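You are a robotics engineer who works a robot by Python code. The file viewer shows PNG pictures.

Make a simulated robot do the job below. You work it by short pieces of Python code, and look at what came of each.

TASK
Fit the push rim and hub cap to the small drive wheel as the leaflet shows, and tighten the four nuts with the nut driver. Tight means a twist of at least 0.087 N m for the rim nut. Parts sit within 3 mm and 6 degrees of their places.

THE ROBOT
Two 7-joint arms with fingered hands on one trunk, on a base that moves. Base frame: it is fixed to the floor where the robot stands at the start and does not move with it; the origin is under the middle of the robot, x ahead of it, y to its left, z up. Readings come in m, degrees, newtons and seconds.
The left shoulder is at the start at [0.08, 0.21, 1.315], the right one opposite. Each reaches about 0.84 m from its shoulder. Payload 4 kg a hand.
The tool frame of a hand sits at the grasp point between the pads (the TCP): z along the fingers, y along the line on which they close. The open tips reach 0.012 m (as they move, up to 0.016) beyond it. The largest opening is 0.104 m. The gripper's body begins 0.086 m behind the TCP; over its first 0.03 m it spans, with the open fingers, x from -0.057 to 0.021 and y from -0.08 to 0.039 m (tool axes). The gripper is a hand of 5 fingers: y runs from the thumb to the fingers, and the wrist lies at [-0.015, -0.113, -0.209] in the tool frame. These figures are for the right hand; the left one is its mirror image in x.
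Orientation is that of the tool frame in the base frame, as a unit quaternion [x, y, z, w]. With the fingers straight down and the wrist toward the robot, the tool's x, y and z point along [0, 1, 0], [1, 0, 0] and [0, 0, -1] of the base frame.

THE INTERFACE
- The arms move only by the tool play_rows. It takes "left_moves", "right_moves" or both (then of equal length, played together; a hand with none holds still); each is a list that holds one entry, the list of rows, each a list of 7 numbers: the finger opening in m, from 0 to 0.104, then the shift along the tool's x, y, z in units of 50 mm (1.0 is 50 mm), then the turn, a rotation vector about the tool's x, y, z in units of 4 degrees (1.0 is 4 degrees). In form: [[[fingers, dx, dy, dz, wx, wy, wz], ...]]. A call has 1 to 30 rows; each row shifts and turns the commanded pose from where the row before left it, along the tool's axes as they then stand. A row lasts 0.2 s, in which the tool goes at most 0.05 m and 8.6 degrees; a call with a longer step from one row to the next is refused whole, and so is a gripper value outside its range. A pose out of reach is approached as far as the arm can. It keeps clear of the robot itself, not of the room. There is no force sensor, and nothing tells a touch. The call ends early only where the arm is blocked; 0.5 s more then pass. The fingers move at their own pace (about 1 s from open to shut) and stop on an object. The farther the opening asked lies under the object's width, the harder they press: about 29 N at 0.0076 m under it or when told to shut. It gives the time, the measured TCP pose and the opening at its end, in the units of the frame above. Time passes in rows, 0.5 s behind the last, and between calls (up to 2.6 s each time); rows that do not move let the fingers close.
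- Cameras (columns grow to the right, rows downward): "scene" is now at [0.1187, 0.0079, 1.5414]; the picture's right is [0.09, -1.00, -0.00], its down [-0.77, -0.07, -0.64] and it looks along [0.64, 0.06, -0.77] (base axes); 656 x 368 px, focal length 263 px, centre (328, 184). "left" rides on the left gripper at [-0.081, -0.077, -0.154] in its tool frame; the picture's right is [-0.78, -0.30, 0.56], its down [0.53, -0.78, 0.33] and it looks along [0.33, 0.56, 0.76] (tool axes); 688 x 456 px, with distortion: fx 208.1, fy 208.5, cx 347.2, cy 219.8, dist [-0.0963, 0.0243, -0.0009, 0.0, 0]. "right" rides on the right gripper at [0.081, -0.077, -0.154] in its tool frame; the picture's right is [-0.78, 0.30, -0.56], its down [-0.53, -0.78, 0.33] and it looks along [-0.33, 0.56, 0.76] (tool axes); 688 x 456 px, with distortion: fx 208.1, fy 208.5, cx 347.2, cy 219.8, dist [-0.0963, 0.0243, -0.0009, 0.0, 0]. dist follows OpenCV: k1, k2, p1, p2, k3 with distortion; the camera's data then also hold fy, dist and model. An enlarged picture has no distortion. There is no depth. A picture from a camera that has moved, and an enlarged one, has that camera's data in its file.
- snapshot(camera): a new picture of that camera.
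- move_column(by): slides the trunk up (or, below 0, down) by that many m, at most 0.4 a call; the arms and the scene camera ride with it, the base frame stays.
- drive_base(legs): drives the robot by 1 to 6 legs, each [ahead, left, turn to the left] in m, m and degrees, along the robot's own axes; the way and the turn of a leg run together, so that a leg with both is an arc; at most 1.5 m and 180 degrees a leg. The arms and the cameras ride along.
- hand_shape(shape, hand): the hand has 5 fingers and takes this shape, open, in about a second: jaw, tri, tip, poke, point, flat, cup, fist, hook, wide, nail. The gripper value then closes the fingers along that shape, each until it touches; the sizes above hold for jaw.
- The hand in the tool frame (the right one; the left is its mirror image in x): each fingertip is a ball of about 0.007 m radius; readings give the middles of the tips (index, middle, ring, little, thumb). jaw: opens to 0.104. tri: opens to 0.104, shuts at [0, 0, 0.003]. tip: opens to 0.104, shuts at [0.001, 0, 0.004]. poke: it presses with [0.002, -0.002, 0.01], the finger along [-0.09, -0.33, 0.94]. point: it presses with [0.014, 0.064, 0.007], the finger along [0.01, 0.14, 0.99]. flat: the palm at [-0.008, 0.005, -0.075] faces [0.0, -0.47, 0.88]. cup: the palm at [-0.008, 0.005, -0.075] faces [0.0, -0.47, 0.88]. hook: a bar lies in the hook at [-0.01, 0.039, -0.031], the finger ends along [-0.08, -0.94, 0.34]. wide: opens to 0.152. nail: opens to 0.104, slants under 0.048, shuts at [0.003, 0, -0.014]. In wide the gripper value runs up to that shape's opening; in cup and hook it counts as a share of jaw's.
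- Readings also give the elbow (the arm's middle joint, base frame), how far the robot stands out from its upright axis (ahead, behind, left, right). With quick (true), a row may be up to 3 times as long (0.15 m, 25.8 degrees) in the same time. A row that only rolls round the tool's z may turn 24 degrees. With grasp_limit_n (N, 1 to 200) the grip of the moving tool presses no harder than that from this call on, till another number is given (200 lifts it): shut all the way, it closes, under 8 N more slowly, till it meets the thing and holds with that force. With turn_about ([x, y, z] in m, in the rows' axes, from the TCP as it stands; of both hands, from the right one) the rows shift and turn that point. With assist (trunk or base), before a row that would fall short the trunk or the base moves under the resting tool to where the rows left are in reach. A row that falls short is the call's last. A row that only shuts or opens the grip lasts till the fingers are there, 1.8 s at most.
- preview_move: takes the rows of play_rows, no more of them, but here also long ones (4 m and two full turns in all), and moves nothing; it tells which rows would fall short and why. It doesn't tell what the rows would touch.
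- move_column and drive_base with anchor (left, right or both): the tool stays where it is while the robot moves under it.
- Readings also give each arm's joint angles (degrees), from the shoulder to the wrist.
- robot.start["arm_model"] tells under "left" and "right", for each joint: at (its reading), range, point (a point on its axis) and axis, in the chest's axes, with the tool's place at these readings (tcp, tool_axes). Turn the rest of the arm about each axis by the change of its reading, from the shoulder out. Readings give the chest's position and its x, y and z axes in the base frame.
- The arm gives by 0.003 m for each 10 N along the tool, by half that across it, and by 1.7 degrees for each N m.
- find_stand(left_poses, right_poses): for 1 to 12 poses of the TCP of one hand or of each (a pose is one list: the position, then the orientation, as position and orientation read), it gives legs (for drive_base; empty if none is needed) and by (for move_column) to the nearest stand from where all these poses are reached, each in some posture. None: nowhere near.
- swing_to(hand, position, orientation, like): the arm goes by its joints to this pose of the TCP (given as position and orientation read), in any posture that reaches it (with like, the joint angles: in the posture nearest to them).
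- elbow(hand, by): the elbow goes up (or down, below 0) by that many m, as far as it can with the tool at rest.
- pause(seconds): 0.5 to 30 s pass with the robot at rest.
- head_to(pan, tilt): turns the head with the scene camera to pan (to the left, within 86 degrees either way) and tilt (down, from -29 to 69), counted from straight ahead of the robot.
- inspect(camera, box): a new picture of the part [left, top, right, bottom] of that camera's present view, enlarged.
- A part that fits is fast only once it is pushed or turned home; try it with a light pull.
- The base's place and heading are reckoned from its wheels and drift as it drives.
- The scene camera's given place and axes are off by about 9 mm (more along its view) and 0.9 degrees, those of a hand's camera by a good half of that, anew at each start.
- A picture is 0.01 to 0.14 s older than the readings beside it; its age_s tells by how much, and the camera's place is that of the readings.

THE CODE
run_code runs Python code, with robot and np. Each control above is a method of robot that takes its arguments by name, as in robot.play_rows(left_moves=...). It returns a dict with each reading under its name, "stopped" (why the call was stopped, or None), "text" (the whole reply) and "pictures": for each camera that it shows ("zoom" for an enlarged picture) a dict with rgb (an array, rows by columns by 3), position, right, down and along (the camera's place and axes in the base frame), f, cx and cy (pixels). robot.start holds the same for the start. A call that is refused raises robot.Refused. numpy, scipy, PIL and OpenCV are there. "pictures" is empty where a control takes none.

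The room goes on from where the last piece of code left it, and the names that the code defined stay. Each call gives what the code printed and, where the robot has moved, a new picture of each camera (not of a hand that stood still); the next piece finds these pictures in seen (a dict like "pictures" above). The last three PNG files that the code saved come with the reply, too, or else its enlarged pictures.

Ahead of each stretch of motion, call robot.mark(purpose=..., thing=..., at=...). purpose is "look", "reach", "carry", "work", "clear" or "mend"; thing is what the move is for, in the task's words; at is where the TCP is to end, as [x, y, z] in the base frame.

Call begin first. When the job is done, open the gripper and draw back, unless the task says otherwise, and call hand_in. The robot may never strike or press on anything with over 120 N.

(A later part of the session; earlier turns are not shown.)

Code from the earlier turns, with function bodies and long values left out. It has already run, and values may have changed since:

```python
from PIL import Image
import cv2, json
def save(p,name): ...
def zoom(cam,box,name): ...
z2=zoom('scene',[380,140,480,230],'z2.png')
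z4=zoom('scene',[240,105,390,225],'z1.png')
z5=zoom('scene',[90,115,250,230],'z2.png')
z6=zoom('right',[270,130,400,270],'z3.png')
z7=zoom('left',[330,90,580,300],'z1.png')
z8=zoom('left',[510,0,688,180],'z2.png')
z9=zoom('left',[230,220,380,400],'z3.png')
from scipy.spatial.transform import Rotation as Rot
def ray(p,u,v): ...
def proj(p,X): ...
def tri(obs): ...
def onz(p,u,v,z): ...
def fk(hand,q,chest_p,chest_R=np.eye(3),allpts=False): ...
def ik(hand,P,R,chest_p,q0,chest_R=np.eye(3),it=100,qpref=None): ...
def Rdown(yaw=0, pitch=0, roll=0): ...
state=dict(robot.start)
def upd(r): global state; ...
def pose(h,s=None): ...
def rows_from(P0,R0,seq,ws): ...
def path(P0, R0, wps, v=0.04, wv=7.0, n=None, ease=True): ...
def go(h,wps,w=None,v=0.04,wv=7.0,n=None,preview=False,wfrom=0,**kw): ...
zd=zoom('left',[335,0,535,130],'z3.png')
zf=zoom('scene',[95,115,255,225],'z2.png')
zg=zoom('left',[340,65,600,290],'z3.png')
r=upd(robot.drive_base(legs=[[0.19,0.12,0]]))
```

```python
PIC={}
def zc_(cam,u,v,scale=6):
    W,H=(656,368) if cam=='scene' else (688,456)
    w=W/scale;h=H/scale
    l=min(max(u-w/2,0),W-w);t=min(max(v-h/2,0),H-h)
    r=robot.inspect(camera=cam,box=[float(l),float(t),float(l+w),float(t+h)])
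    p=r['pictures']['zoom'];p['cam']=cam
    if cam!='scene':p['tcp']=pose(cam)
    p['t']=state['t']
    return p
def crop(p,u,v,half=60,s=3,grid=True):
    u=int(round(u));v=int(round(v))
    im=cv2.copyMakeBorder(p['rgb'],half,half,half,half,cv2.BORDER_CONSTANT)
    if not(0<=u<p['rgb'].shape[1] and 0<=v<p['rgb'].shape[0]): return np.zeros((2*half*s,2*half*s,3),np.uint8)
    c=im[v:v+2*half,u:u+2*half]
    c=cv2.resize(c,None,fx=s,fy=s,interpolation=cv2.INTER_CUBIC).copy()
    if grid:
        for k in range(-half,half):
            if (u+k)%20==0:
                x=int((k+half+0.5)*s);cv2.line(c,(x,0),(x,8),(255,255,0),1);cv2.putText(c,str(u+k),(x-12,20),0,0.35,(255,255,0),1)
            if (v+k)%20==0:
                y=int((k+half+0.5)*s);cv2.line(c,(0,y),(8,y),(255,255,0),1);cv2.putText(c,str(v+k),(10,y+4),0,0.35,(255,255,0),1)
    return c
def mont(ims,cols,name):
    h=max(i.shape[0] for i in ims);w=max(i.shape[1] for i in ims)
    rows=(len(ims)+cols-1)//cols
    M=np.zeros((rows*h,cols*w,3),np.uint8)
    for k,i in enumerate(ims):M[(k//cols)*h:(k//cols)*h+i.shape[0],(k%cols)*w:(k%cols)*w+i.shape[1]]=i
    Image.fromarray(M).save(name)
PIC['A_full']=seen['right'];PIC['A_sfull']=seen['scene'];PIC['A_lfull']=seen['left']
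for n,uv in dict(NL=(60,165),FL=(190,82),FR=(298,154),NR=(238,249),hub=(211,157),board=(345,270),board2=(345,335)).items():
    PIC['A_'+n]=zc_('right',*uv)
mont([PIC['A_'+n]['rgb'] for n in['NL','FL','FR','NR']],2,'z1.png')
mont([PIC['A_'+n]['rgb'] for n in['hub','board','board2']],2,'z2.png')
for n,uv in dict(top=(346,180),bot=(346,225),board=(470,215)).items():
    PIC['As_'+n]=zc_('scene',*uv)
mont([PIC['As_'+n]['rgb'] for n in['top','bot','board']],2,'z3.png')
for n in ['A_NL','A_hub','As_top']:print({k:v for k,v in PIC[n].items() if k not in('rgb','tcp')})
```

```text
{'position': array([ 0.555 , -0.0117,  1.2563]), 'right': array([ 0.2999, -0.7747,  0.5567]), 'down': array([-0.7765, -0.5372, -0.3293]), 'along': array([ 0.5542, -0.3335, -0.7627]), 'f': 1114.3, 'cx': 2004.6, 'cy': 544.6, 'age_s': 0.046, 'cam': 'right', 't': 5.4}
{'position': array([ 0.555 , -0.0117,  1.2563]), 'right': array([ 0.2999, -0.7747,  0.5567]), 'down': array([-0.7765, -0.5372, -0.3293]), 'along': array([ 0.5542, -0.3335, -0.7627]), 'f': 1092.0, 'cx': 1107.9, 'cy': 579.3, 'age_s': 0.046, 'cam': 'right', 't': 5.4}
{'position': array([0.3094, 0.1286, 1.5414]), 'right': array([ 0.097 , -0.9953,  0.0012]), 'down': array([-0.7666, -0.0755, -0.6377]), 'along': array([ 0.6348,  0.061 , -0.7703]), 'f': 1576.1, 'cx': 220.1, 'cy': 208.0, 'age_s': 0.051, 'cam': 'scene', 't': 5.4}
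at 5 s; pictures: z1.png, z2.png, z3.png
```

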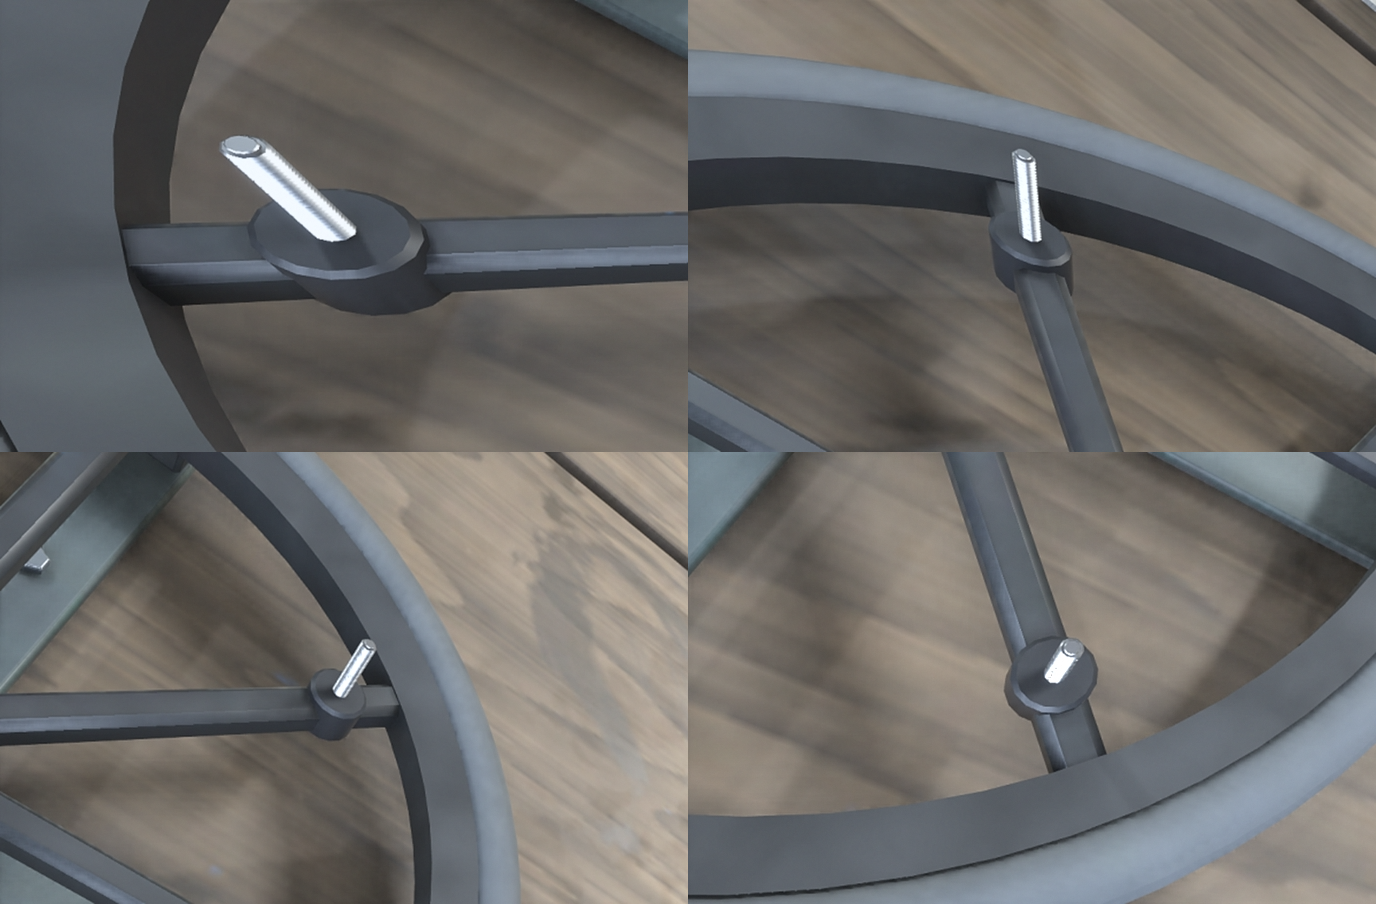

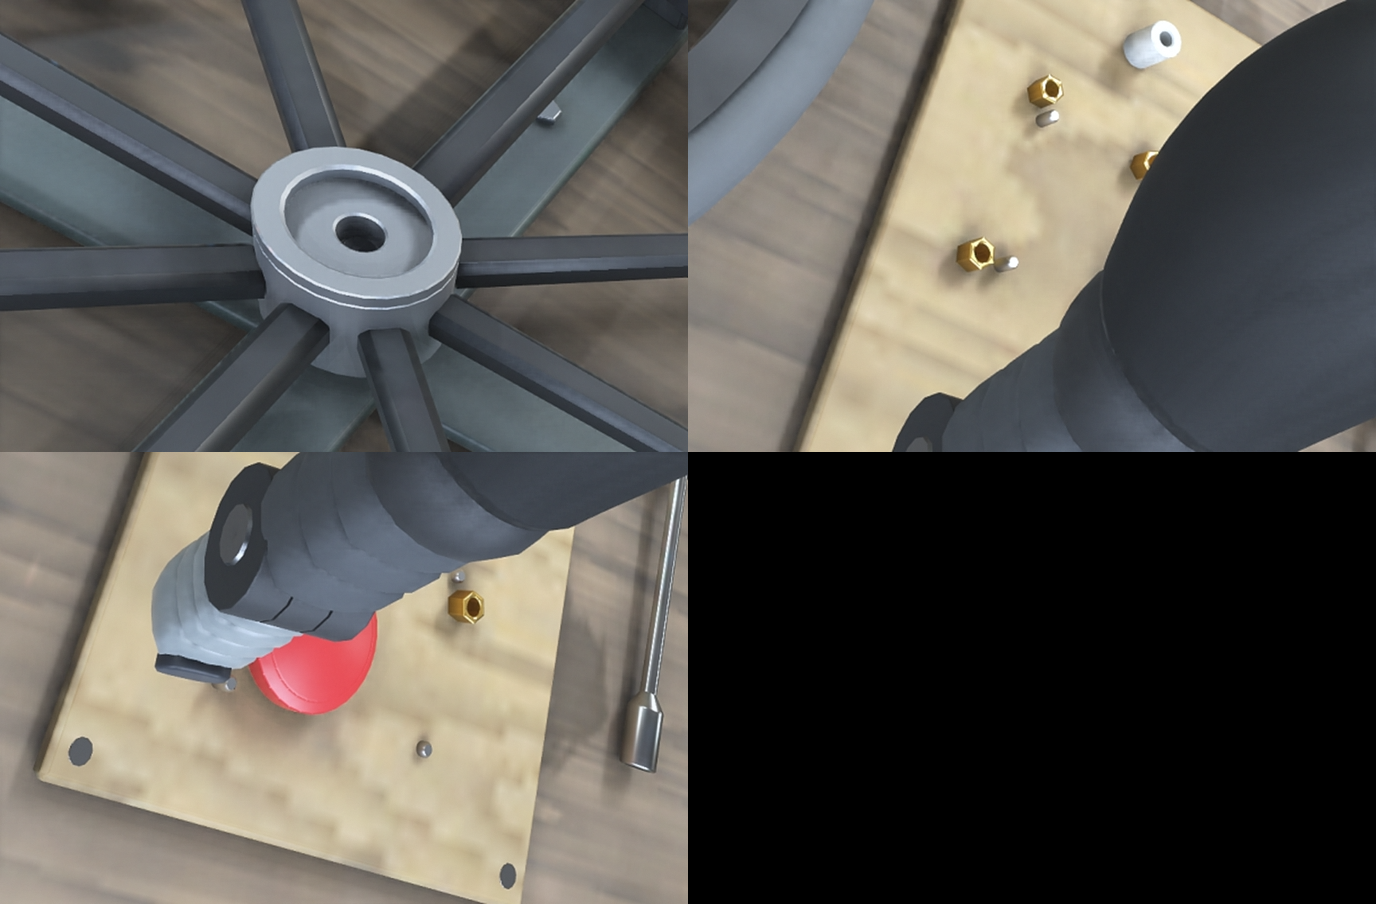

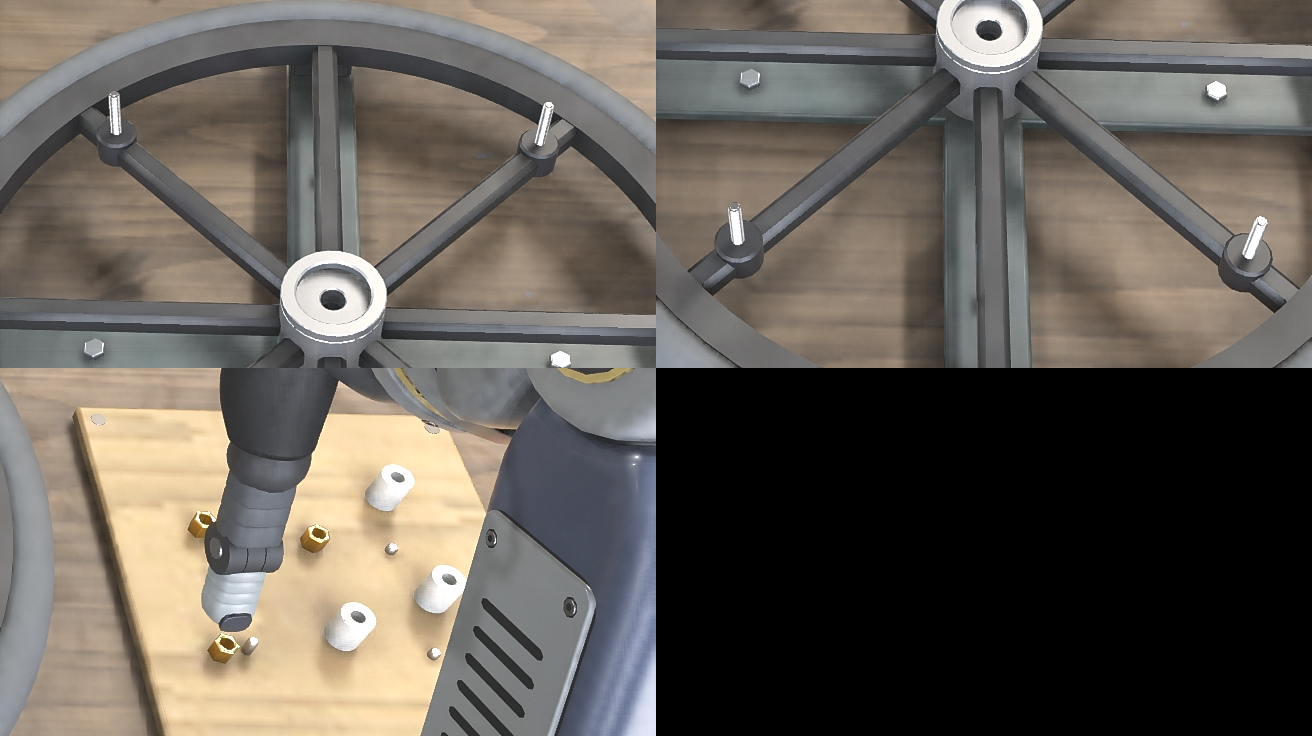

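```python
from scipy.optimize import least_squares
from scipy.sparse import lil_matrix
for n,p,c,t in [('z2',z2,'scene',0),('z4',z4,'scene',0),('z5',z5,'scene',0),('z6',z6,'right',0),('z7',z7,'left',0),('z8',z8,'left',0),('z9',z9,'left',0),('zf',zf,'scene',3.1),('zg',zg,'left',3.1),('zd',zd,'left',3.1)]:
    p['cam']=c;p['t']=t;PIC[n]=p
PIC['S0r']=dict(robot.start['pictures']['right'],cam='right',t=0)
PIC['A_full'].update(cam='right',t=5.4);PIC['A_sfull'].update(cam='scene',t=5.4);PIC['A_lfull'].update(cam='left',t=5.4)
OBS=[]
def ob(pic,s=1.5,**kw):
    for n,uv in kw.items():
        for o in list(OBS):
            if o[0]==pic and o[1]==n: OBS.remove(o)
        OBS.append((pic,n,float(uv[0]),float(uv[1]),s))
ob('z4',hub=(324,143),FL=(233,63),FR=(425,67),NL=(203,206),NR=(430,211),boltL=(222,171),boltR=(429,176))
ob('z7',hub=(262,201),FL=(129,193),FR=(291,58),NL=(219,347),NR=(467,188),boltL=(187,280),boltR=(374,150))
ob('z2',bFL=(165,41),bFR=(363,45),bNL=(215,311),bNR=(460,318),sp1=(259,49),sp2=(333,65),sp3=(298,136),n1=(218,90),n2=(221,153),n3=(373,221),n4=(284,97))
ob('z6',bFL=(327,37),bFR=(481,154),bNL=(190,311),bNR=(411,427),sp1=(399,98),sp2=(447,152),sp3=(381,191),n1=(342,108),n2=(306,164),n3=(395,304),n4=(393,153))
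ob('z8',bFL=(156,234),bFR=(395,54),bNL=(607,432),sp1=(292,151),sp2=(413,88),sp3=(473,178),sp4=(532,102),n1=(283,221),n2=(373,269),n4=(377,164))
ob('A_NL',NL=(239,145),NLb=(337,231));ob('A_FL',FL=(334,154),FLb=(344,240));ob('A_FR',FR=(368,194),FRb=(340,240));ob('A_NR',NR=(383,197),NRb=(365,223))
ob('A_hub',hub=(357,233),hubt=(356,221))
ob('A_board',sp1=(478,39),n1=(363,89),n2=(294,252));ob('A_board2',n3=(473,154),bNL=(80,299),bNR=(508,424))
ob('As_top',FL=(114,94),FR=(549,105),FLb=(117,133),FRb=(540,145),hub=(333,299),hubt=(333,293),boltL=(93,347),boltR=(561,358))
ob('As_bot',NL=(79,207),NR=(606,221),NLb=(83,241),NRb=(592,256),boltL=(93,77),boltR=(561,90))
ob('As_board',bFL=(98,51),bFR=(432,60),sp1=(397,109),sp3=(359,249),sp4=(450,211),n4=(318,165),n2=(226,274))
ob('zf',hFL=(262,78),hFR=(468,83),hNL=(156,238),hNR=(397,244))
ob('zg',hFL=(161,163),hFR=(369,74),hNL=(172,325),hNR=(444,273))
ob('zd',hFR=(503,338))
CAL={'scene':np.zeros(6),'left':np.zeros(6),'right':np.zeros(6)}
NOISE={};DRIFT=np.zeros(3);LM={}
def campose(p,cal=None,noise=None,drift=None,usenoise=True):
    R=np.array([p['right'],p['down'],p['along']],float).T
    U,_,Vt=np.linalg.svd(R);R=U@Vt
    P=np.array(p['position'],float)
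    c=CAL[p['cam']] if cal is None else cal
    P=P+R@c[:3];R=R@Rot.from_rotvec(c[3:]).as_matrix()
    nz=noise if noise is not None else (NOISE.get((p['cam'],p['t'])) if usenoise else None)
    if nz is not None:
        P=P+nz[:3];R=Rot.from_rotvec(nz[3:]).as_matrix()@R
    if p['t']<5:
        d=DRIFT if drift is None else drift
        Rz=Rot.from_euler('z',d[2]).as_matrix();P=Rz@P+np.r_[d[:2],0];R=Rz@R
    return P,R
def cp(p,**k):
    if isinstance(p,str):p=PIC[p]
    P,R=campose(p,**k);q=dict(p);q.update(position=P,right=R[:,0],down=R[:,1],along=R[:,2]);return q
PRI=[]  # extra residual functions of LM
def ba(show=True,sp=0.0004,sr=0.07):
    global DRIFT
    cnt={}
    for o in OBS:cnt.setdefault(o[1],set()).add((PIC[o[0]]['cam'],PIC[o[0]]['t']))
    names=[n for n in cnt if len(cnt[n])>=2]
    obs=[o for o in OBS if o[1] in names]
    for n in names:
        if n not in LM: LM[n]=tri([(cp(o[0]),o[2],o[3]) for o in obs if o[1]==n])[0]
    keys=sorted({(PIC[o[0]]['cam'],PIC[o[0]]['t']) for o in obs})
    cams=['scene','left','right']
    x0=np.r_[np.concatenate([CAL[c] for c in cams]),DRIFT,np.concatenate([NOISE.get(k,np.zeros(6)) for k in keys]),np.concatenate([LM[n] for n in names])]
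    bypic={}
    for o in obs:bypic.setdefault(o[0],[]).append(o)
    def unpack(x):
        cal={c:x[6*i:6*i+6] for i,c in enumerate(cams)};d=x[18:21]
        nz={k:x[21+6*i:27+6*i] for i,k in enumerate(keys)};o=21+6*len(keys)
        return cal,d,nz,{n:x[o+3*i:o+3*i+3] for i,n in enumerate(names)}
    def res(x,det=False):
        cal,d,nz,L=unpack(x);r=[];D=[];cache={}
        for pn,os_ in bypic.items():
            p=PIC[pn];k=(p['cam'],p['t'])
            if k not in cache:cache[k]=campose(p,cal[p['cam']],nz[k],d)
            P,R=cache[k];q=dict(p,position=P,right=R[:,0],down=R[:,1],along=R[:,2])
            uv=proj(q,np.array([L[o[1]] for o in os_]))
            e=uv-np.array([[o[2],o[3]] for o in os_])
            if det:D+=[(pn,o[1],ee) for o,ee in zip(os_,e)]
            r.append((e/np.array([[o[4]] for o in os_])).ravel())
        if det:return D
        for c in cams:
            s=(0.006,0.6) if c=='scene' else (0.004,0.4)
            r.append(cal[c][:3]/s[0]);r.append(np.degrees(cal[c][3:])/s[1])
        r.append(d/np.array([0.008,0.008,0.008]))
        for k in keys:r.append(nz[k][:3]/sp);r.append(np.degrees(nz[k][3:])/sr)
        for f in PRI:r.append(np.atleast_1d(f(L,cal)))
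        return np.concatenate(r)
    s=least_squares(res,x0,x_scale=1e-3,loss='soft_l1',f_scale=2.5,max_nfev=15)
    cal,d,nz,L=unpack(s.x);CAL.update(cal);DRIFT=d;NOISE.update(nz);LM.update(L)
    C=np.sqrt(np.diag(np.linalg.inv(s.jac.T@s.jac)))
    sc,_,_,sL=unpack(C)
    if show:
        print('cost',s.cost,'n',len(s.fun))
        for c in cams:print(c,(cal[c][:3]*1000).round(2),np.degrees(cal[c][3:]).round(3),'+-',(sc[c][:3]*1000).round(1),np.degrees(sc[c][3:]).round(2))
        print('drift',d)
        for pn,n,e in res(s.x,True):
            if np.abs(e).max()>3:print('  big',pn,n,e.round(1))
    return sL
def level(names,s=0.0002):
    def f(L,cal):
        z=np.array([L[n][2] for n in names if n in L]);return (z-z.mean())/s if len(z) else np.zeros(1)
    return f
PRI=[level(['FL','FR','NL','NR']),level(['FLb','FRb','NLb','NRb']),level(['bFL','bFR','bNL','bNR']),level(['sp1','sp2','sp3','sp4']),level(['n1','n2','n3','n4']),level(['hFL','hFR','hNL','hNR'],0.0005)]
sL=ba()
for n in LM:print(n,LM[n],(sL[n]*1000).round(1))
```

```text
cost 963.5443466450555 n 271
scene [ 1.96  6.29 -5.09] [-0.146  0.225  0.267] +- [3.5 3.7 4.3] [0.24 0.24 0.2 ]
left [-2.6  -0.47 -8.51] [ 0.014  0.031 -0.147] +- [3.3 2.9 3.9] [0.23 0.28 0.25]
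right [ 0.47 -5.06 -4.58] [0.275 0.109 0.306] +- [2.9 3.1 3.5] [0.21 0.24 0.21]
drift [0.0046 0.0029 0.0019]
  big z4 FL [1.8 3.7]
  big z4 boltR [-3.7 -4.2]
  big z7 NL [-3.8 -2. ]
  big z7 boltL [-2.6  3.1]
  big z2 sp3 [-2.3 -3.6]
  big z6 sp2 [-0.6 -4. ]
  big z6 sp3 [ 0.4 -4.6]
  big z8 bFL [-4.  1.]
  big z8 bFR [-4.5  1.2]
  big z8 sp1 [ 8.  -2.1]
  big z8 sp3 [ 4.5 -5.4]
  big z8 sp4 [-0.2 14.5]
  big A_FL FL [-3.2 13.3]
  big A_FR FRb [22.  -8.1]
  big A_board sp1 [-1.6  8.6]
  big As_top FL [3.8 7.4]
  big As_top FLb [-11.4  -1. ]
  big As_top FRb [ -0.1 -17.5]
  big As_top hub [ 5.4 -0.1]
  big As_top hubt [-8.2  1.9]
  big As_bot NLb [-19.    5.3]
  big As_bot NRb [-3.9  3.9]
  big As_board bFR [ 4.6 -0.7]
  big As_board sp1 [-122.5  -26.8]
  big As_board sp4 [-18.1  16.6]
  big zf hFL [1.5 4.6]
  big zf hFR [-4.5 -0.1]
  big zf hNR [-6.7 -2.7]
  big zg hNL [2.5 3.6]
hub [0.7456 0.1089 0.938 ] [4.7 3.2 6.5]
FL [0.854  0.2279 0.9479] [6.  3.8 6.3]
FR [0.8663 0.006  0.9526] [5.8 3.6 5.9]
NL [0.633  0.2139 0.9526] [3.6 3.3 5.9]
NR [ 0.6428 -0.0065  0.9577] [3.6 3.2 6. ]
boltL [0.7392 0.2277 0.8918] [6.6 3.7 9.7]
boltR [ 0.741  -0.0004  0.9088] [6.4 3.7 9.3]
bFL [ 0.8364 -0.1567  0.8827] [5.6 4.8 6.7]
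bFR [ 0.846  -0.3319  0.8827] [5.8 6.7 6.7]
bNL [ 0.5528 -0.1725  0.8827] [3.6 4.3 6.7]
bNR [ 0.5624 -0.3476  0.8826] [3.9 6.2 6.7]
sp1 [ 0.7992 -0.2268  0.9126] [5.4 5.4 6.5]
sp2 [ 0.7881 -0.2838  0.9126] [5.2 6.1 6.5]
sp3 [ 0.7076 -0.2444  0.9121] [4.5 5.4 6.5]
n1 [ 0.7667 -0.1946  0.8944] [4.8 4.9 6.6]
n2 [ 0.6972 -0.1896  0.8943] [4.2 4.7 6.6]
n3 [ 0.6372 -0.2967  0.8943] [4.  5.8 6.6]
n4 [ 0.7641 -0.2482  0.8943] [4.9 5.5 6.6]
sp4 [ 0.72   -0.2797  0.9132] [6.6 7.4 6.5]
NLb [0.6377 0.2259 0.905 ] [3.9 4.6 7.8]
FLb [0.8707 0.2389 0.905 ] [7.1 4.8 7.8]
FRb [0.9051 0.0014 0.895 ] [13.   4.3 11.4]
NRb [ 0.6468 -0.0068  0.9149] [3.8 3.2 7.3]
hubt [0.7565 0.1152 0.9256] [5.8 3.8 8.6]
hFL [0.7757 0.6895 0.9151] [6.7 4.9 5.3]
hFR [0.7962 0.4773 0.9138] [6.3 3.6 5.3]
hNL [0.5613 0.6773 0.9149] [5.1 4.4 5.3]
hNR [0.5788 0.4652 0.9139] [4.6 3.4 5.3]
at 5 s; pictures: none, as the robot has not moved
```

```python
OBS[:]=[o for o in OBS if not(o[0]=='As_board' and o[1]=='sp1')]
ob('As_board',sp2=(397,109))
import time
def gn(res,x0,nrob,it=8,eps=1e-6):
    x=x0.copy()
    for k in range(it):
        r=res(x);J=np.empty((len(r),len(x)))
        for j in range(len(x)):
            y=x.copy();y[j]+=eps;J[:,j]=(res(y)-r)/eps
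        w=np.ones(len(r))
        if k>=2: w[:nrob]=1/np.sqrt(1+(r[:nrob]/3)**2)
        Jw=J*w[:,None];H=Jw.T@Jw
        dx=-np.linalg.solve(H+1e-3*np.eye(len(x)),Jw.T@(r*w));x+=dx
        if k>=3 and np.abs(dx).max()<2e-5:break
    return x,res(x),np.linalg.inv(H+1e-3*np.eye(len(x)))
def ba(show=True,sp=0.0004,sr=0.07,big=3.5):
    global DRIFT
    cnt={}
    for o in OBS:cnt.setdefault(o[1],set()).add((PIC[o[0]]['cam'],PIC[o[0]]['t']))
    names=[n for n in cnt if len(cnt[n])>=2]
    obs=[o for o in OBS if o[1] in names]
    for n in names:
        if n not in LM: LM[n]=tri([(cp(o[0]),o[2],o[3]) for o in obs if o[1]==n])[0]
    keys=sorted({(PIC[o[0]]['cam'],PIC[o[0]]['t']) for o in obs})
    cams=['scene','left','right']
    x0=np.r_[np.concatenate([CAL[c] for c in cams]),DRIFT,np.concatenate([NOISE.get(k,np.zeros(6)) for k in keys]),np.concatenate([LM[n] for n in names])]
    # normalised image coordinates
    ki=[];li=[];xy=[];wt=[];ks={}
    for o in obs:
        p=PIC[o[0]];k=(p['cam'],p['t']);ks[k]=p
        q=dict(p,position=np.zeros(3),right=[1,0,0],down=[0,1,0],along=[0,0,1]);d=ray(q,o[2],o[3])[1]
        xy.append(d[:2]/d[2]);wt.append(p['f']/o[4]);ki.append(keys.index(k));li.append(names.index(o[1]))
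    xy=np.array(xy);wt=np.array(wt)
    R0=[];P0=[]
    for k in keys:
        p=ks[k];R=np.array([p['right'],p['down'],p['along']],float).T;U,_,Vt=np.linalg.svd(R);R0.append(U@Vt);P0.append(p['position'])
    R0=np.array(R0);P0=np.array(P0,float);ci=[cams.index(k[0]) for k in keys];old=np.array([k[1]<5 for k in keys])
    nk=len(keys);o0=21+6*nk
    def unpack(x):
        return {c:x[6*i:6*i+6] for i,c in enumerate(cams)},x[18:21],{k:x[21+6*i:27+6*i] for i,k in enumerate(keys)},{n:x[o0+3*i:o0+3*i+3] for i,n in enumerate(names)}
    cs=np.r_[[0.006]*3,[np.radians(0.6)]*3,[0.004]*3,[np.radians(0.4)]*3,[0.004]*3,[np.radians(0.4)]*3,[0.008]*3,np.tile(np.r_[[sp]*3,[np.radians(sr)]*3],nk)]
    def res(x):
        c=x[:18].reshape(3,6)[ci];nz=x[21:o0].reshape(nk,6);L=x[o0:].reshape(-1,3)
        P=P0+np.einsum('kij,kj->ki',R0,c[:,:3])+nz[:,:3]
        R=Rot.from_rotvec(nz[:,3:]).as_matrix()@R0@Rot.from_rotvec(c[:,3:]).as_matrix()
        a=x[20];Rz=np.array([[np.cos(a),-np.sin(a),0],[np.sin(a),np.cos(a),0],[0,0,1]])
        P[old]=P[old]@Rz.T+np.r_[x[18:20],0];R[old]=Rz@R[old]
        cc=np.einsum('kij,ki->kj',R[ki],L[li]-P[ki])
        r=[((cc[:,:2]/cc[:,2:]-xy)*wt[:,None]).ravel(),x[:o0]/cs]
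        Ld=dict(zip(names,L));cal={cn:x[6*i:6*i+6] for i,cn in enumerate(cams)}
        for f in PRI:r.append(np.atleast_1d(f(Ld,cal)))
        return np.concatenate(r)
    x,r,C=gn(res,x0,2*len(obs))
    cal,d,nz,L=unpack(x);CAL.update(cal);DRIFT=d;NOISE.update(nz);LM.update(L)
    sc,_,_,sL=unpack(np.sqrt(np.diag(C)))
    if show:
        print('chi2',(r**2).sum().round(1),'dof',len(r)-len(x))
        for c in cams:print(c,(cal[c][:3]*1000).round(2),np.degrees(cal[c][3:]).round(3),'+-',(sc[c][:3]*1000).round(1),np.degrees(sc[c][3:]).round(2))
        print('drift',d)
        for i,o in enumerate(obs):
            e=r[2*i:2*i+2]*o[4]
            if np.abs(e).max()>big:print('  big',o[0],o[1],e.round(1))
    return sL
LM.clear();t0=time.time()
sL=ba();print(time.time()-t0)
for n in LM:print(n,LM[n],(sL[n]*1000).round(1))
```

```text
chi2 34.3 dof 124
scene [-0.85 12.28 -3.59] [-0.269  0.684  0.206] +- [3.2 3.2 3.9] [0.19 0.21 0.19]
left [-2.96 -0.82 -2.92] [-0.507  0.097 -0.162] +- [3.  2.9 3. ] [0.22 0.26 0.23]
right [ 2.32 -0.12  4.24] [ 0.174 -0.225 -0.009] +- [2.7 2.7 2.9] [0.18 0.2  0.2 ]
drift [ 0.0015 -0.      0.0015]
0.11425161361694336
hub [0.7509 0.1072 0.9175] [4.  2.9 5.3]
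FL [0.8581 0.2273 0.9372] [4.9 3.3 4.9]
FR [0.8713 0.0012 0.9372] [5.  3.4 4.9]
NL [0.6321 0.2132 0.9372] [3.1 3.1 4.9]
NR [ 0.6459 -0.0128  0.9372] [3.2 3.  4.9]
boltL [0.7464 0.2267 0.8679] [6.  3.4 8.8]
boltR [ 0.7599 -0.0114  0.8691] [5.4 3.5 7.6]
bFL [ 0.8389 -0.1649  0.8674] [4.9 4.4 5.6]
bFR [ 0.8495 -0.3428  0.8674] [5.1 6.  5.6]
bNL [ 0.5524 -0.1823  0.8674] [3.2 3.9 5.6]
bNR [ 0.5631 -0.3606  0.8674] [3.5 5.5 5.6]
sp1 [ 0.8139 -0.2409  0.8878] [4.6 4.9 5.5]
sp2 [ 0.7987 -0.3013  0.8878] [4.6 5.5 5.5]
sp3 [ 0.7138 -0.2596  0.8878] [3.9 4.9 5.5]
n1 [ 0.7709 -0.2038  0.8776] [4.2 4.5 5.5]
n2 [ 0.7    -0.1995  0.8776] [3.7 4.3 5.5]
n3 [ 0.6395 -0.3093  0.8776] [3.5 5.2 5.5]
n4 [ 0.7676 -0.2589  0.8776] [4.3 5.  5.5]
sp4 [ 0.7386 -0.3094  0.8878] [4.1 5.4 5.5]
NLb [0.6327 0.2136 0.9065] [3.2 3.1 5.2]
FLb [0.8586 0.2268 0.9065] [5.  3.4 5.2]
FRb [0.8729 0.0009 0.9065] [5.1 3.4 5.2]
NRb [ 0.6458 -0.0127  0.9065] [3.2 3.  5.2]
hubt [0.7509 0.1077 0.9227] [4.1 3.  5.4]
hFL [0.7991 0.7057 0.8861] [5.5 4.2 4.1]
hFR [0.813  0.4771 0.8861] [5.2 3.3 4. ]
hNL [0.5712 0.6913 0.8861] [4.3 3.8 4.1]
hNR [0.5846 0.4635 0.8861] [4. 3. 4.]
at 5 s; pictures: none, as the robot has not moved
```

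```python
tgt=np.array([0.714,-0.26,0.955])
robot.mark(purpose='reach',thing='spacer',at=[0.714,-0.26,0.88])
r=upd(robot.hand_shape(shape='tri',hand='right'))
print(state['right_fingertips'],state['right_width'])
r=go('right',[(tgt,Rdown(-10))],w=0.04)
print(state['right_fingertips'],state['right_joint angles'])
```

```text
[[0.0083, 0.0572, 0.0033], [-0.0086, 0.0581, 0.004], [-0.0245, -0.0076, -0.0498], [-0.0369, -0.0093, -0.0558], [0.0002, -0.0601, 0.0024]] 0.1023
right at [ 0.7146 -0.2598  0.956 ] err mm [0.6 0.2 1. ] deg [0.34 0.13 0.18] w 0.0391 rows 7 t 8.3
[[0.009, 0.0266, 0.0046], [-0.0087, 0.0269, 0.0046], [-0.0253, -0.0073, -0.0548], [-0.0368, -0.0076, -0.0621], [-0.0005, -0.0269, 0.0022]] [25.1, 22.9, 2.5, 90.0, 10.0, -77.6, -16.8]
at 8 s; pictures: scene, right
```

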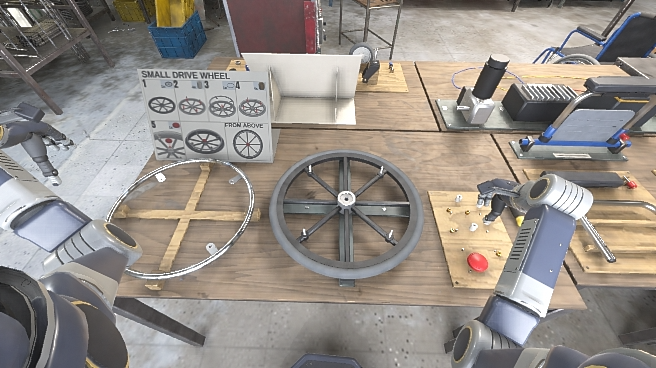

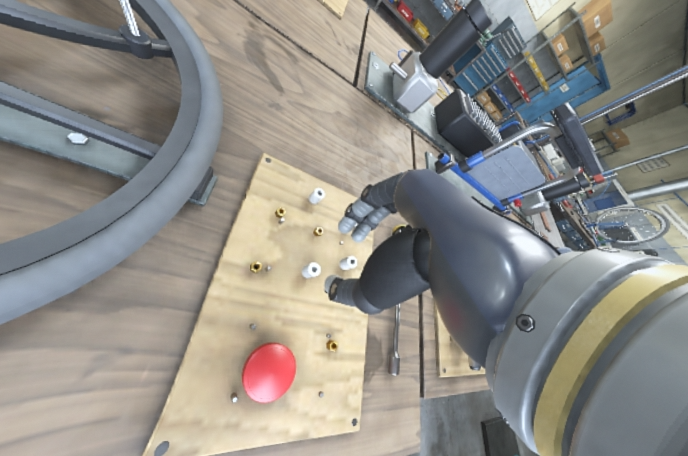

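```python
def fullpic(cam,name):
    p=dict(seen[cam],cam=cam,t=state['t'])
    if cam!='scene':p['tcp']=pose(cam)
    PIC[name]=p;return p
def zat(cam,X,name,scale=6):
    p=dict(seen[cam],cam=cam,t=state['t']) if cam in seen else LAST[cam]
    uv=proj(cp(p),X);PIC[name]=zc_(cam,uv[0],uv[1],scale);return PIC[name]
def lmcrops(pics,names,half=28,s=5,cols=6,out='z1.png'):
    ims=[]
    for pn in pics:
        q=cp(pn)
        for n in names:
            uv=proj(q,LM[n])
            if not(8<uv[0]<q['rgb'].shape[1]-8 and 8<uv[1]<q['rgb'].shape[0]-8):continue
            c=crop(q,uv[0],uv[1],half,s,False);u,v=np.round(uv).astype(int)
            m=int((half+0.5)*s)
            for k in range(-half,half):
                if k%5==0:
                    x=int((k+half+0.5)*s);l=10 if k%10==0 else 5
                    cv2.line(c,(x,c.shape[0]-l),(x,c.shape[0]),(255,255,0),1);cv2.line(c,(0,x),(l,x),(255,255,0),1)
            cv2.drawMarker(c,(m,m),(255,0,0),cv2.MARKER_CROSS,9,1)
            cv2.putText(c,f'{pn} {n} {u},{v}',(3,14),0,0.5,(0,255,0),1)
            ims.append(c)
    mont(ims,cols,out)
fullpic('right','B_full')
PIC['B_1']=zc_('right',300,232);PIC['B_2']=zc_('right',335,290);PIC['B_3']=zc_('right',130,40);PIC['B_4']=zc_('right',270,175)
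PIC['B_5']=zc_('right',160,430);PIC['B_6']=zc_('right',355,385)
mont([PIC['B_%d'%i]['rgb'] for i in range(1,7)],2,'z1.png')
PIC['Bs_1']=zc_('scene',475,215);PIC['Bs_2']=zc_('scene',480,262)
mont([PIC['Bs_%d'%i]['rgb'] for i in range(1,3)],2,'z2.png')
for i in range(1,7):
    q=cp('B_%d'%i);print(i,{n:proj(q,LM[n]).round().tolist() for n in LM if 0<proj(q,LM[n])[0]<688 and 0<proj(q,LM[n])[1]<452})
```

```text
1 {'sp1': [456.0, 3.0], 'sp2': [660.0, 164.0], 'n1': [225.0, 111.0], 'n2': [68.0, 443.0], 'n4': [458.0, 225.0], 'sp4': [649.0, 413.0]}
2 {'sp3': [215.0, 115.0], 'sp4': [438.0, 71.0]}
3 {'FRb': [333.0, 181.0]}
4 {'bFL': [331.0, 150.0], 'sp1': [634.0, 345.0], 'n1': [409.0, 450.0]}
5 {}
6 {'n3': [222.0, 13.0]}
at 8 s; pictures: z1.png, z2.png
```

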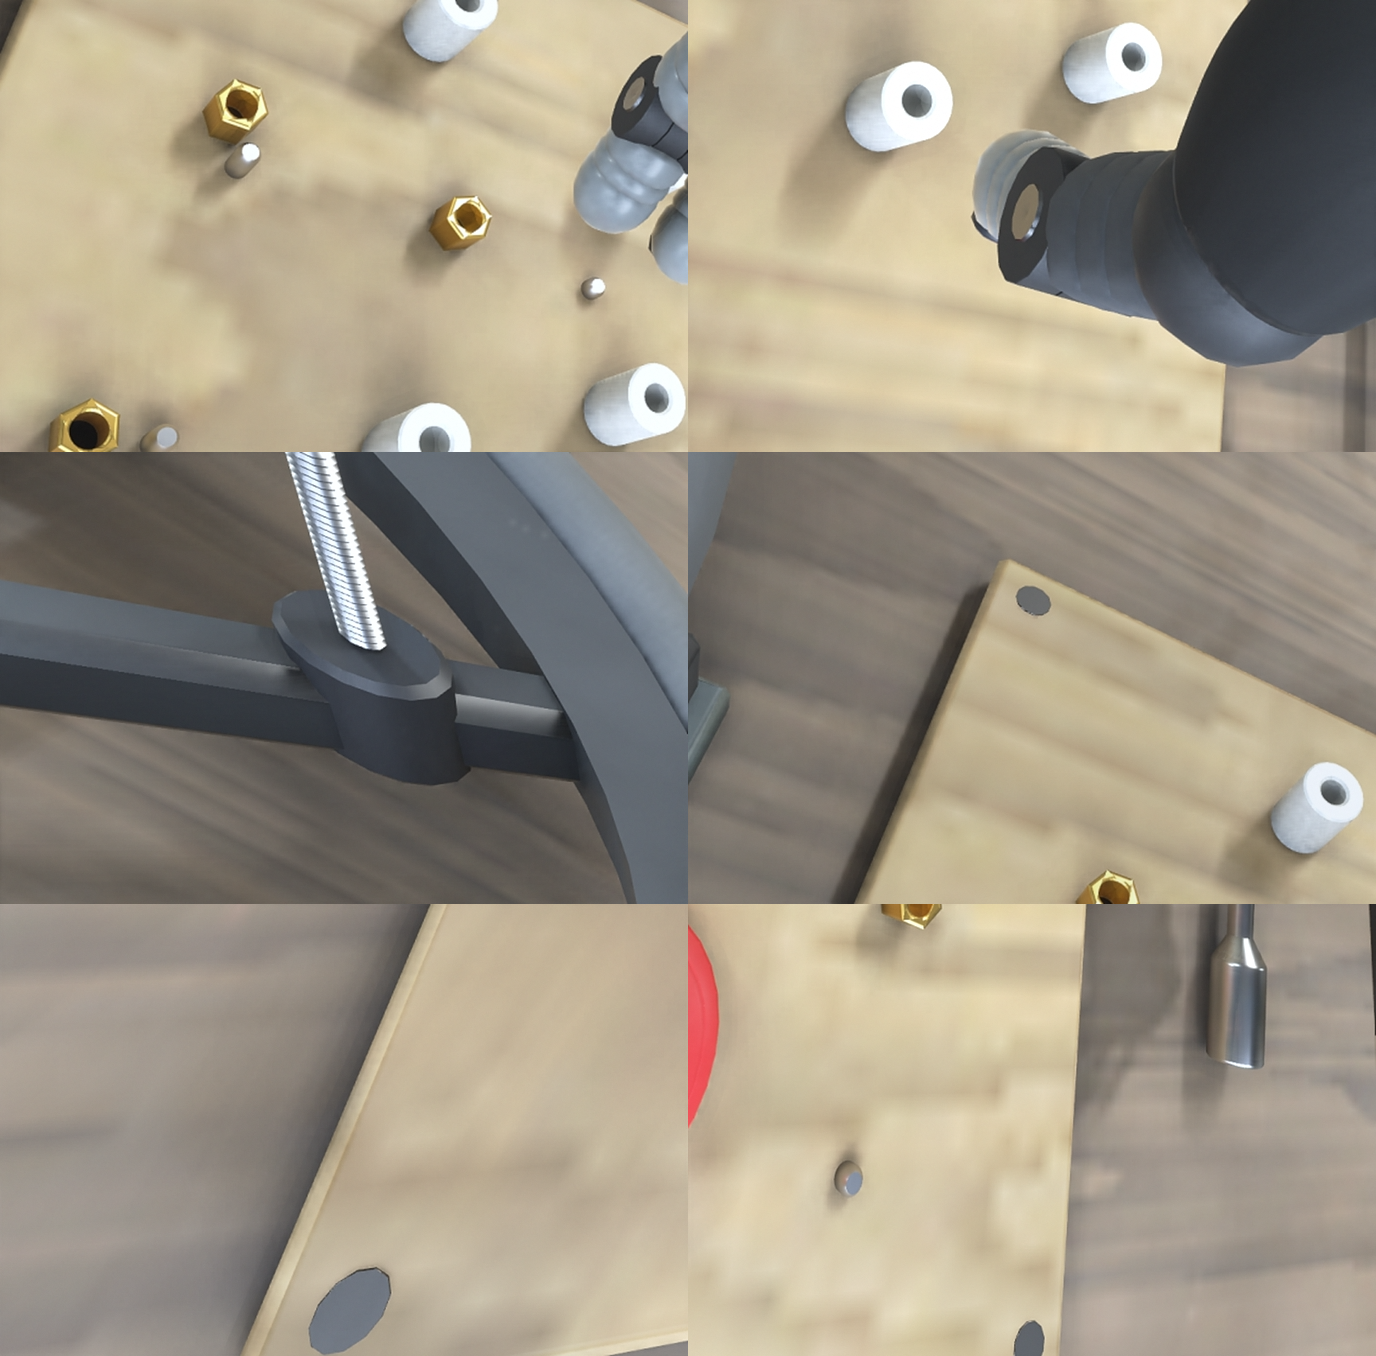

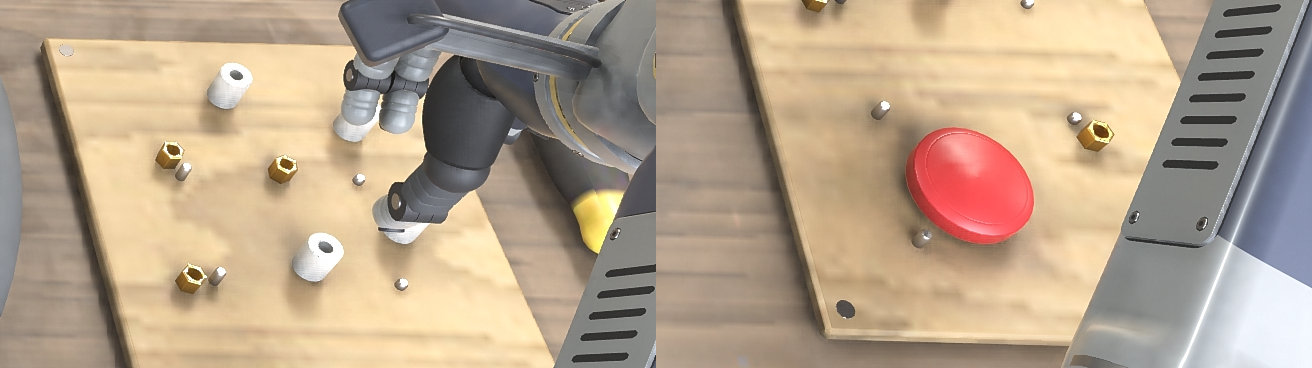

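```python
ob('B_1',n1=(242,103),n4=(470,216),sp4=(657,397));ob('B_2',sp3=(229,101),sp4=(445,57));ob('B_3',s=3,FRb=(361,188))
ob('B_4',bFL=(345,149),sp1=(646,339));ob('B_5',bNL=(350,407));ob('B_6',bNR=(341,437))
ob('Bs_1',bFL=(66,50),sp1=(236,75),n1=(173,151),n4=(286,164),n2=(194,274),sp3=(325,247));ob('Bs_2',n3=(444,132),bNL=(189,309))
sL=ba()
for n in LM:print(n,LM[n],(sL[n]*1000).round(1))
def circ(C,r,axis=(0,0,1),n=48):
    a=np.array(axis,float);a/=np.linalg.norm(a);u=np.cross(a,[1,0,0] if abs(a[0])<0.9 else [0,1,0]);u/=np.linalg.norm(u);v=np.cross(a,u)
    t=np.linspace(0,2*np.pi,n,endpoint=False);return np.array(C)+r*(np.outer(np.cos(t),u)+np.outer(np.sin(t),v))
def over(p,curves,s=2,box=None):
    q=cp(p) if isinstance(p,str) else p
    x0,y0,x1,y1=box or (0,0,q['rgb'].shape[1],q['rgb'].shape[0])
    im=cv2.resize(q['rgb'][y0:y1,x0:x1],None,fx=s,fy=s,interpolation=cv2.INTER_CUBIC).copy()
    for c,col in curves:
        uv=(proj(q,np.atleast_2d(c))-[x0,y0]+0.5)*s-0.5
        if len(uv)==1:cv2.drawMarker(im,tuple(int(round(a)) for a in uv[0]),col,cv2.MARKER_CROSS,11,1)
        else:cv2.polylines(im,[np.round(uv*16).astype(np.int32)],True,col,1,cv2.LINE_AA,4)
    return im
def ball(q,C,r=0.007):
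    return circ(C,r,np.array(C)-q['position'])
P,R=pose('right');tips=np.array(state['right_fingertips'])@R.T+P
RED=(255,0,0);GRN=(0,255,0);BLU=(0,100,255)
ims=[]
for pn in ['B_1','B_2','Bs_1']:
    q=cp(pn);cv=[(ball(q,t),GRN) for t in tips[[0,1,4]]]
    for n in ['sp3','sp4']:cv+=[(circ(LM[n],0.008),RED),(circ(LM[n],0.0033),RED),(circ(LM[n]-[0,0,0.02],0.008),RED)]
    ims.append(over(q,cv,1))
mont(ims,2,'z1.png')
```

```text
chi2 46.8 dof 160
scene [-0.82 13.31 -7.31] [-0.129  0.762  0.111] +- [2.8 2.9 2.6] [0.16 0.16 0.15]
left [-3.83 -1.85 -1.6 ] [-0.477 -0.031 -0.351] +- [2.8 2.8 2.8] [0.2  0.22 0.19]
right [3.75 0.81 5.9 ] [ 0.266 -0.038 -0.041] +- [2.5 2.5 2.6] [0.14 0.14 0.17]
drift [-0.0005 -0.0016  0.001 ]
hub [0.7552 0.1059 0.9131] [3.  2.7 3.5]
FL [0.8639 0.2279 0.9328] [3.3 3.  3.1]
FR [ 0.8781 -0.0013  0.9328] [3.2 2.8 3.1]
NL [0.6347 0.2129 0.9327] [2.7 2.7 3.1]
NR [ 0.6491 -0.0156  0.9328] [2.6 2.5 3.1]
boltL [0.7508 0.2268 0.8625] [5.5 3.1 7.6]
boltR [ 0.7657 -0.0145  0.8629] [4.6 2.9 6.2]
bFL [ 0.8458 -0.1702  0.8615] [3.  2.8 3. ]
bFR [ 0.8574 -0.3512  0.8615] [3.2 3.  3. ]
bNL [ 0.5548 -0.1879  0.8615] [2.4 2.4 3. ]
bNR [ 0.566  -0.3689  0.8614] [2.6 2.6 3. ]
sp1 [ 0.8214 -0.2479  0.8818] [3.  2.8 3.1]
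sp2 [ 0.8058 -0.3092  0.8818] [3.  2.9 3.1]
sp3 [ 0.7192 -0.2668  0.8818] [2.7 2.6 3.1]
n1 [ 0.7773 -0.2101  0.8715] [2.8 2.7 3.1]
n2 [ 0.7049 -0.2055  0.8715] [2.7 2.6 3.1]
n3 [ 0.6434 -0.3172  0.8715] [2.6 2.7 3.1]
n4 [ 0.7741 -0.2661  0.8714] [2.8 2.7 3.1]
sp4 [ 0.7451 -0.3173  0.8818] [2.8 2.8 3.1]
NLb [0.6355 0.2132 0.9019] [2.7 2.7 3. ]
FLb [0.8645 0.2273 0.9019] [3.2 3.  3. ]
FRb [ 0.8795 -0.0015  0.9019] [3.  2.8 3. ]
NRb [ 0.649  -0.0155  0.9019] [2.6 2.5 3. ]
hubt [0.7552 0.1064 0.9184] [3.  2.8 3.6]
hFL [0.8017 0.7077 0.8842] [5.2 3.8 4. ]
hFR [0.8161 0.4775 0.8842] [4.8 3.  3.9]
hNL [0.5716 0.6925 0.8842] [4.1 3.4 3.9]
hNR [0.5856 0.4634 0.8842] [3.6 2.7 3.9]
at 8 s; pictures: z1.png
```

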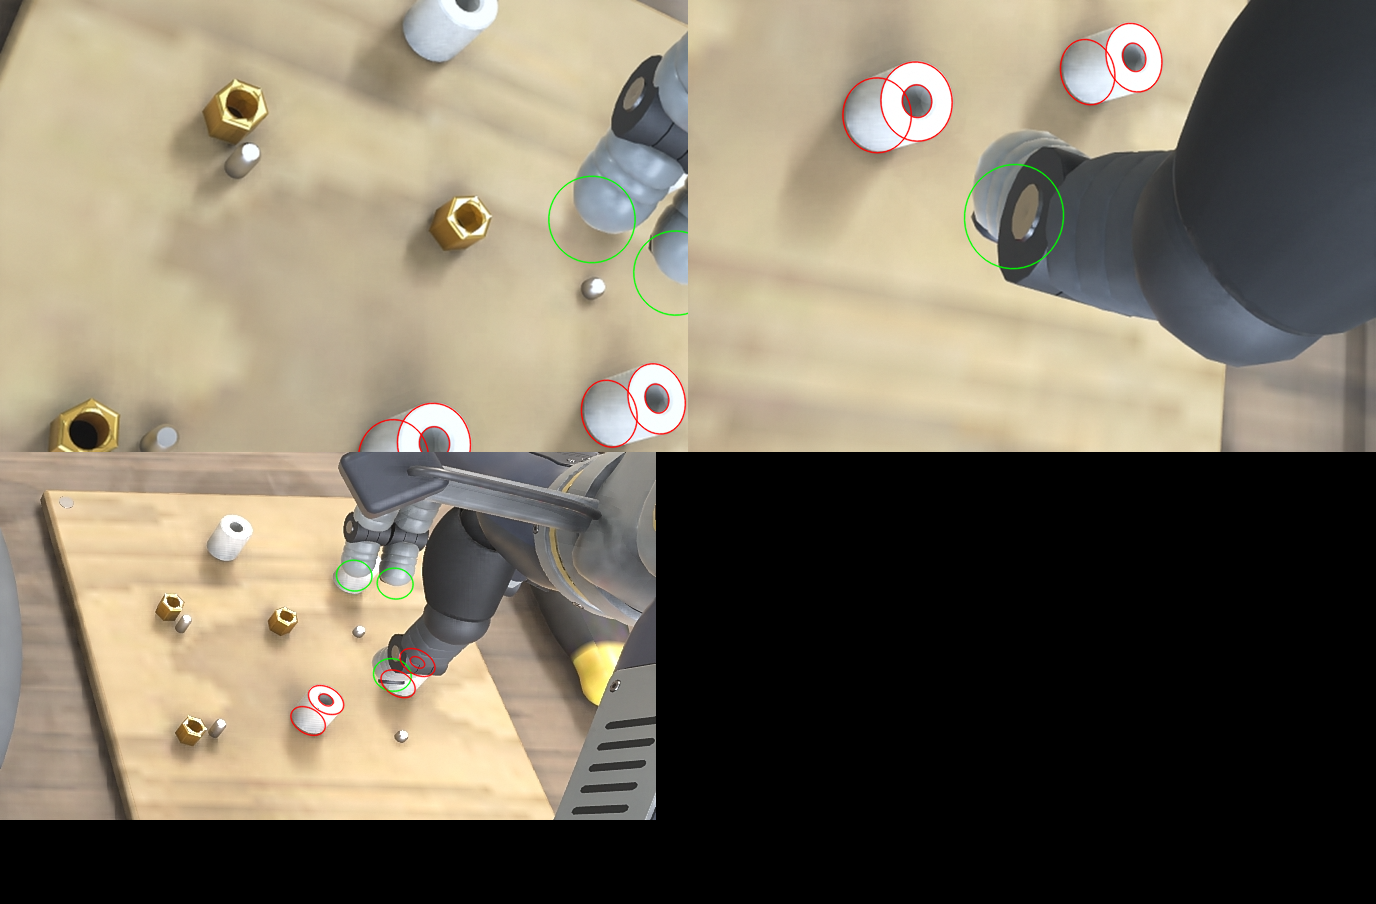

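```python
PIC['B_7']=zc_('right',348,250)
PIC['B_8']=zc_('right',355,215)
PIC['Bl_1']=zc_('left',325,205);PIC['Bl_2']=zc_('left',365,320)
PIC['Bs_3']=zc_('scene',55,160)
ims=[]
def tipsw(h):
    P,R=pose(h);return np.array(state[h+'_fingertips'])@R.T+P
for pn,h in [('B_8','right'),('B_7','right'),('Bl_1','left'),('Bl_2','left')]:
    q=cp(pn);ims.append(over(q,[(ball(q,t),GRN) for t in tipsw(h)],1))
    print(pn,proj(q,tipsw(h)).round(1).tolist())
mont(ims,2,'z1.png')
q=cp('Bs_1');print(proj(q,tipsw('right')).round(1).tolist())
mont([crop(q,380,150,90,6)],1,'z2.png')
q=cp('Bs_3');print(proj(q,tipsw('left')).round(1).tolist())
mont([over(q,[(ball(q,t),GRN) for t in tipsw('left')],2)],1,'z3.png')
for pn in ['A_NL','B_1','Bl_1']:
    p=PIC[pn];P,R=p['tcp'];print(R.T@(p['position']-P),R.T@p['right'],R.T@p['down'],R.T@p['along'])
```

```text
B_8 [[261.4, 322.0], [346.4, 376.4], [674.3, 559.9], [791.4, 598.6], [202.5, 669.1]]
B_7 [[303.9, 112.7], [388.5, 166.9], [714.7, 349.5], [831.3, 388.0], [245.2, 458.2]]
Bl_1 [[429.0, 240.7], [366.3, 290.6], [283.5, 324.1], [156.3, 345.0], [633.6, 930.1]]
Bl_2 [[195.4, -410.8], [137.0, -364.4], [59.9, -333.2], [-58.6, -313.7], [386.0, 231.3]]
[[353.6, 123.1], [394.6, 131.1], [516.3, 123.3], [556.4, 119.7], [391.8, 222.4]]
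[[436.9, 109.2], [392.4, 121.2], [335.1, 120.6], [248.4, 97.5], [342.3, 321.8]]
[ 0.0811 -0.0774 -0.1539] [-0.7763  0.2969 -0.556 ] [-0.5345 -0.7775  0.3312] [-0.334   0.5543  0.7624]
[ 0.0808 -0.0762 -0.1534] [-0.7747  0.2965 -0.5584] [-0.5361 -0.7763  0.3315] [-0.3352  0.5562  0.7605]
[-0.0827 -0.0791 -0.1549] [-0.7771 -0.2953  0.556 ] [ 0.5337 -0.7772  0.3333] [0.3337 0.5557 0.7615]
at 8 s; pictures: z1.png, z2.png, z3.png
```

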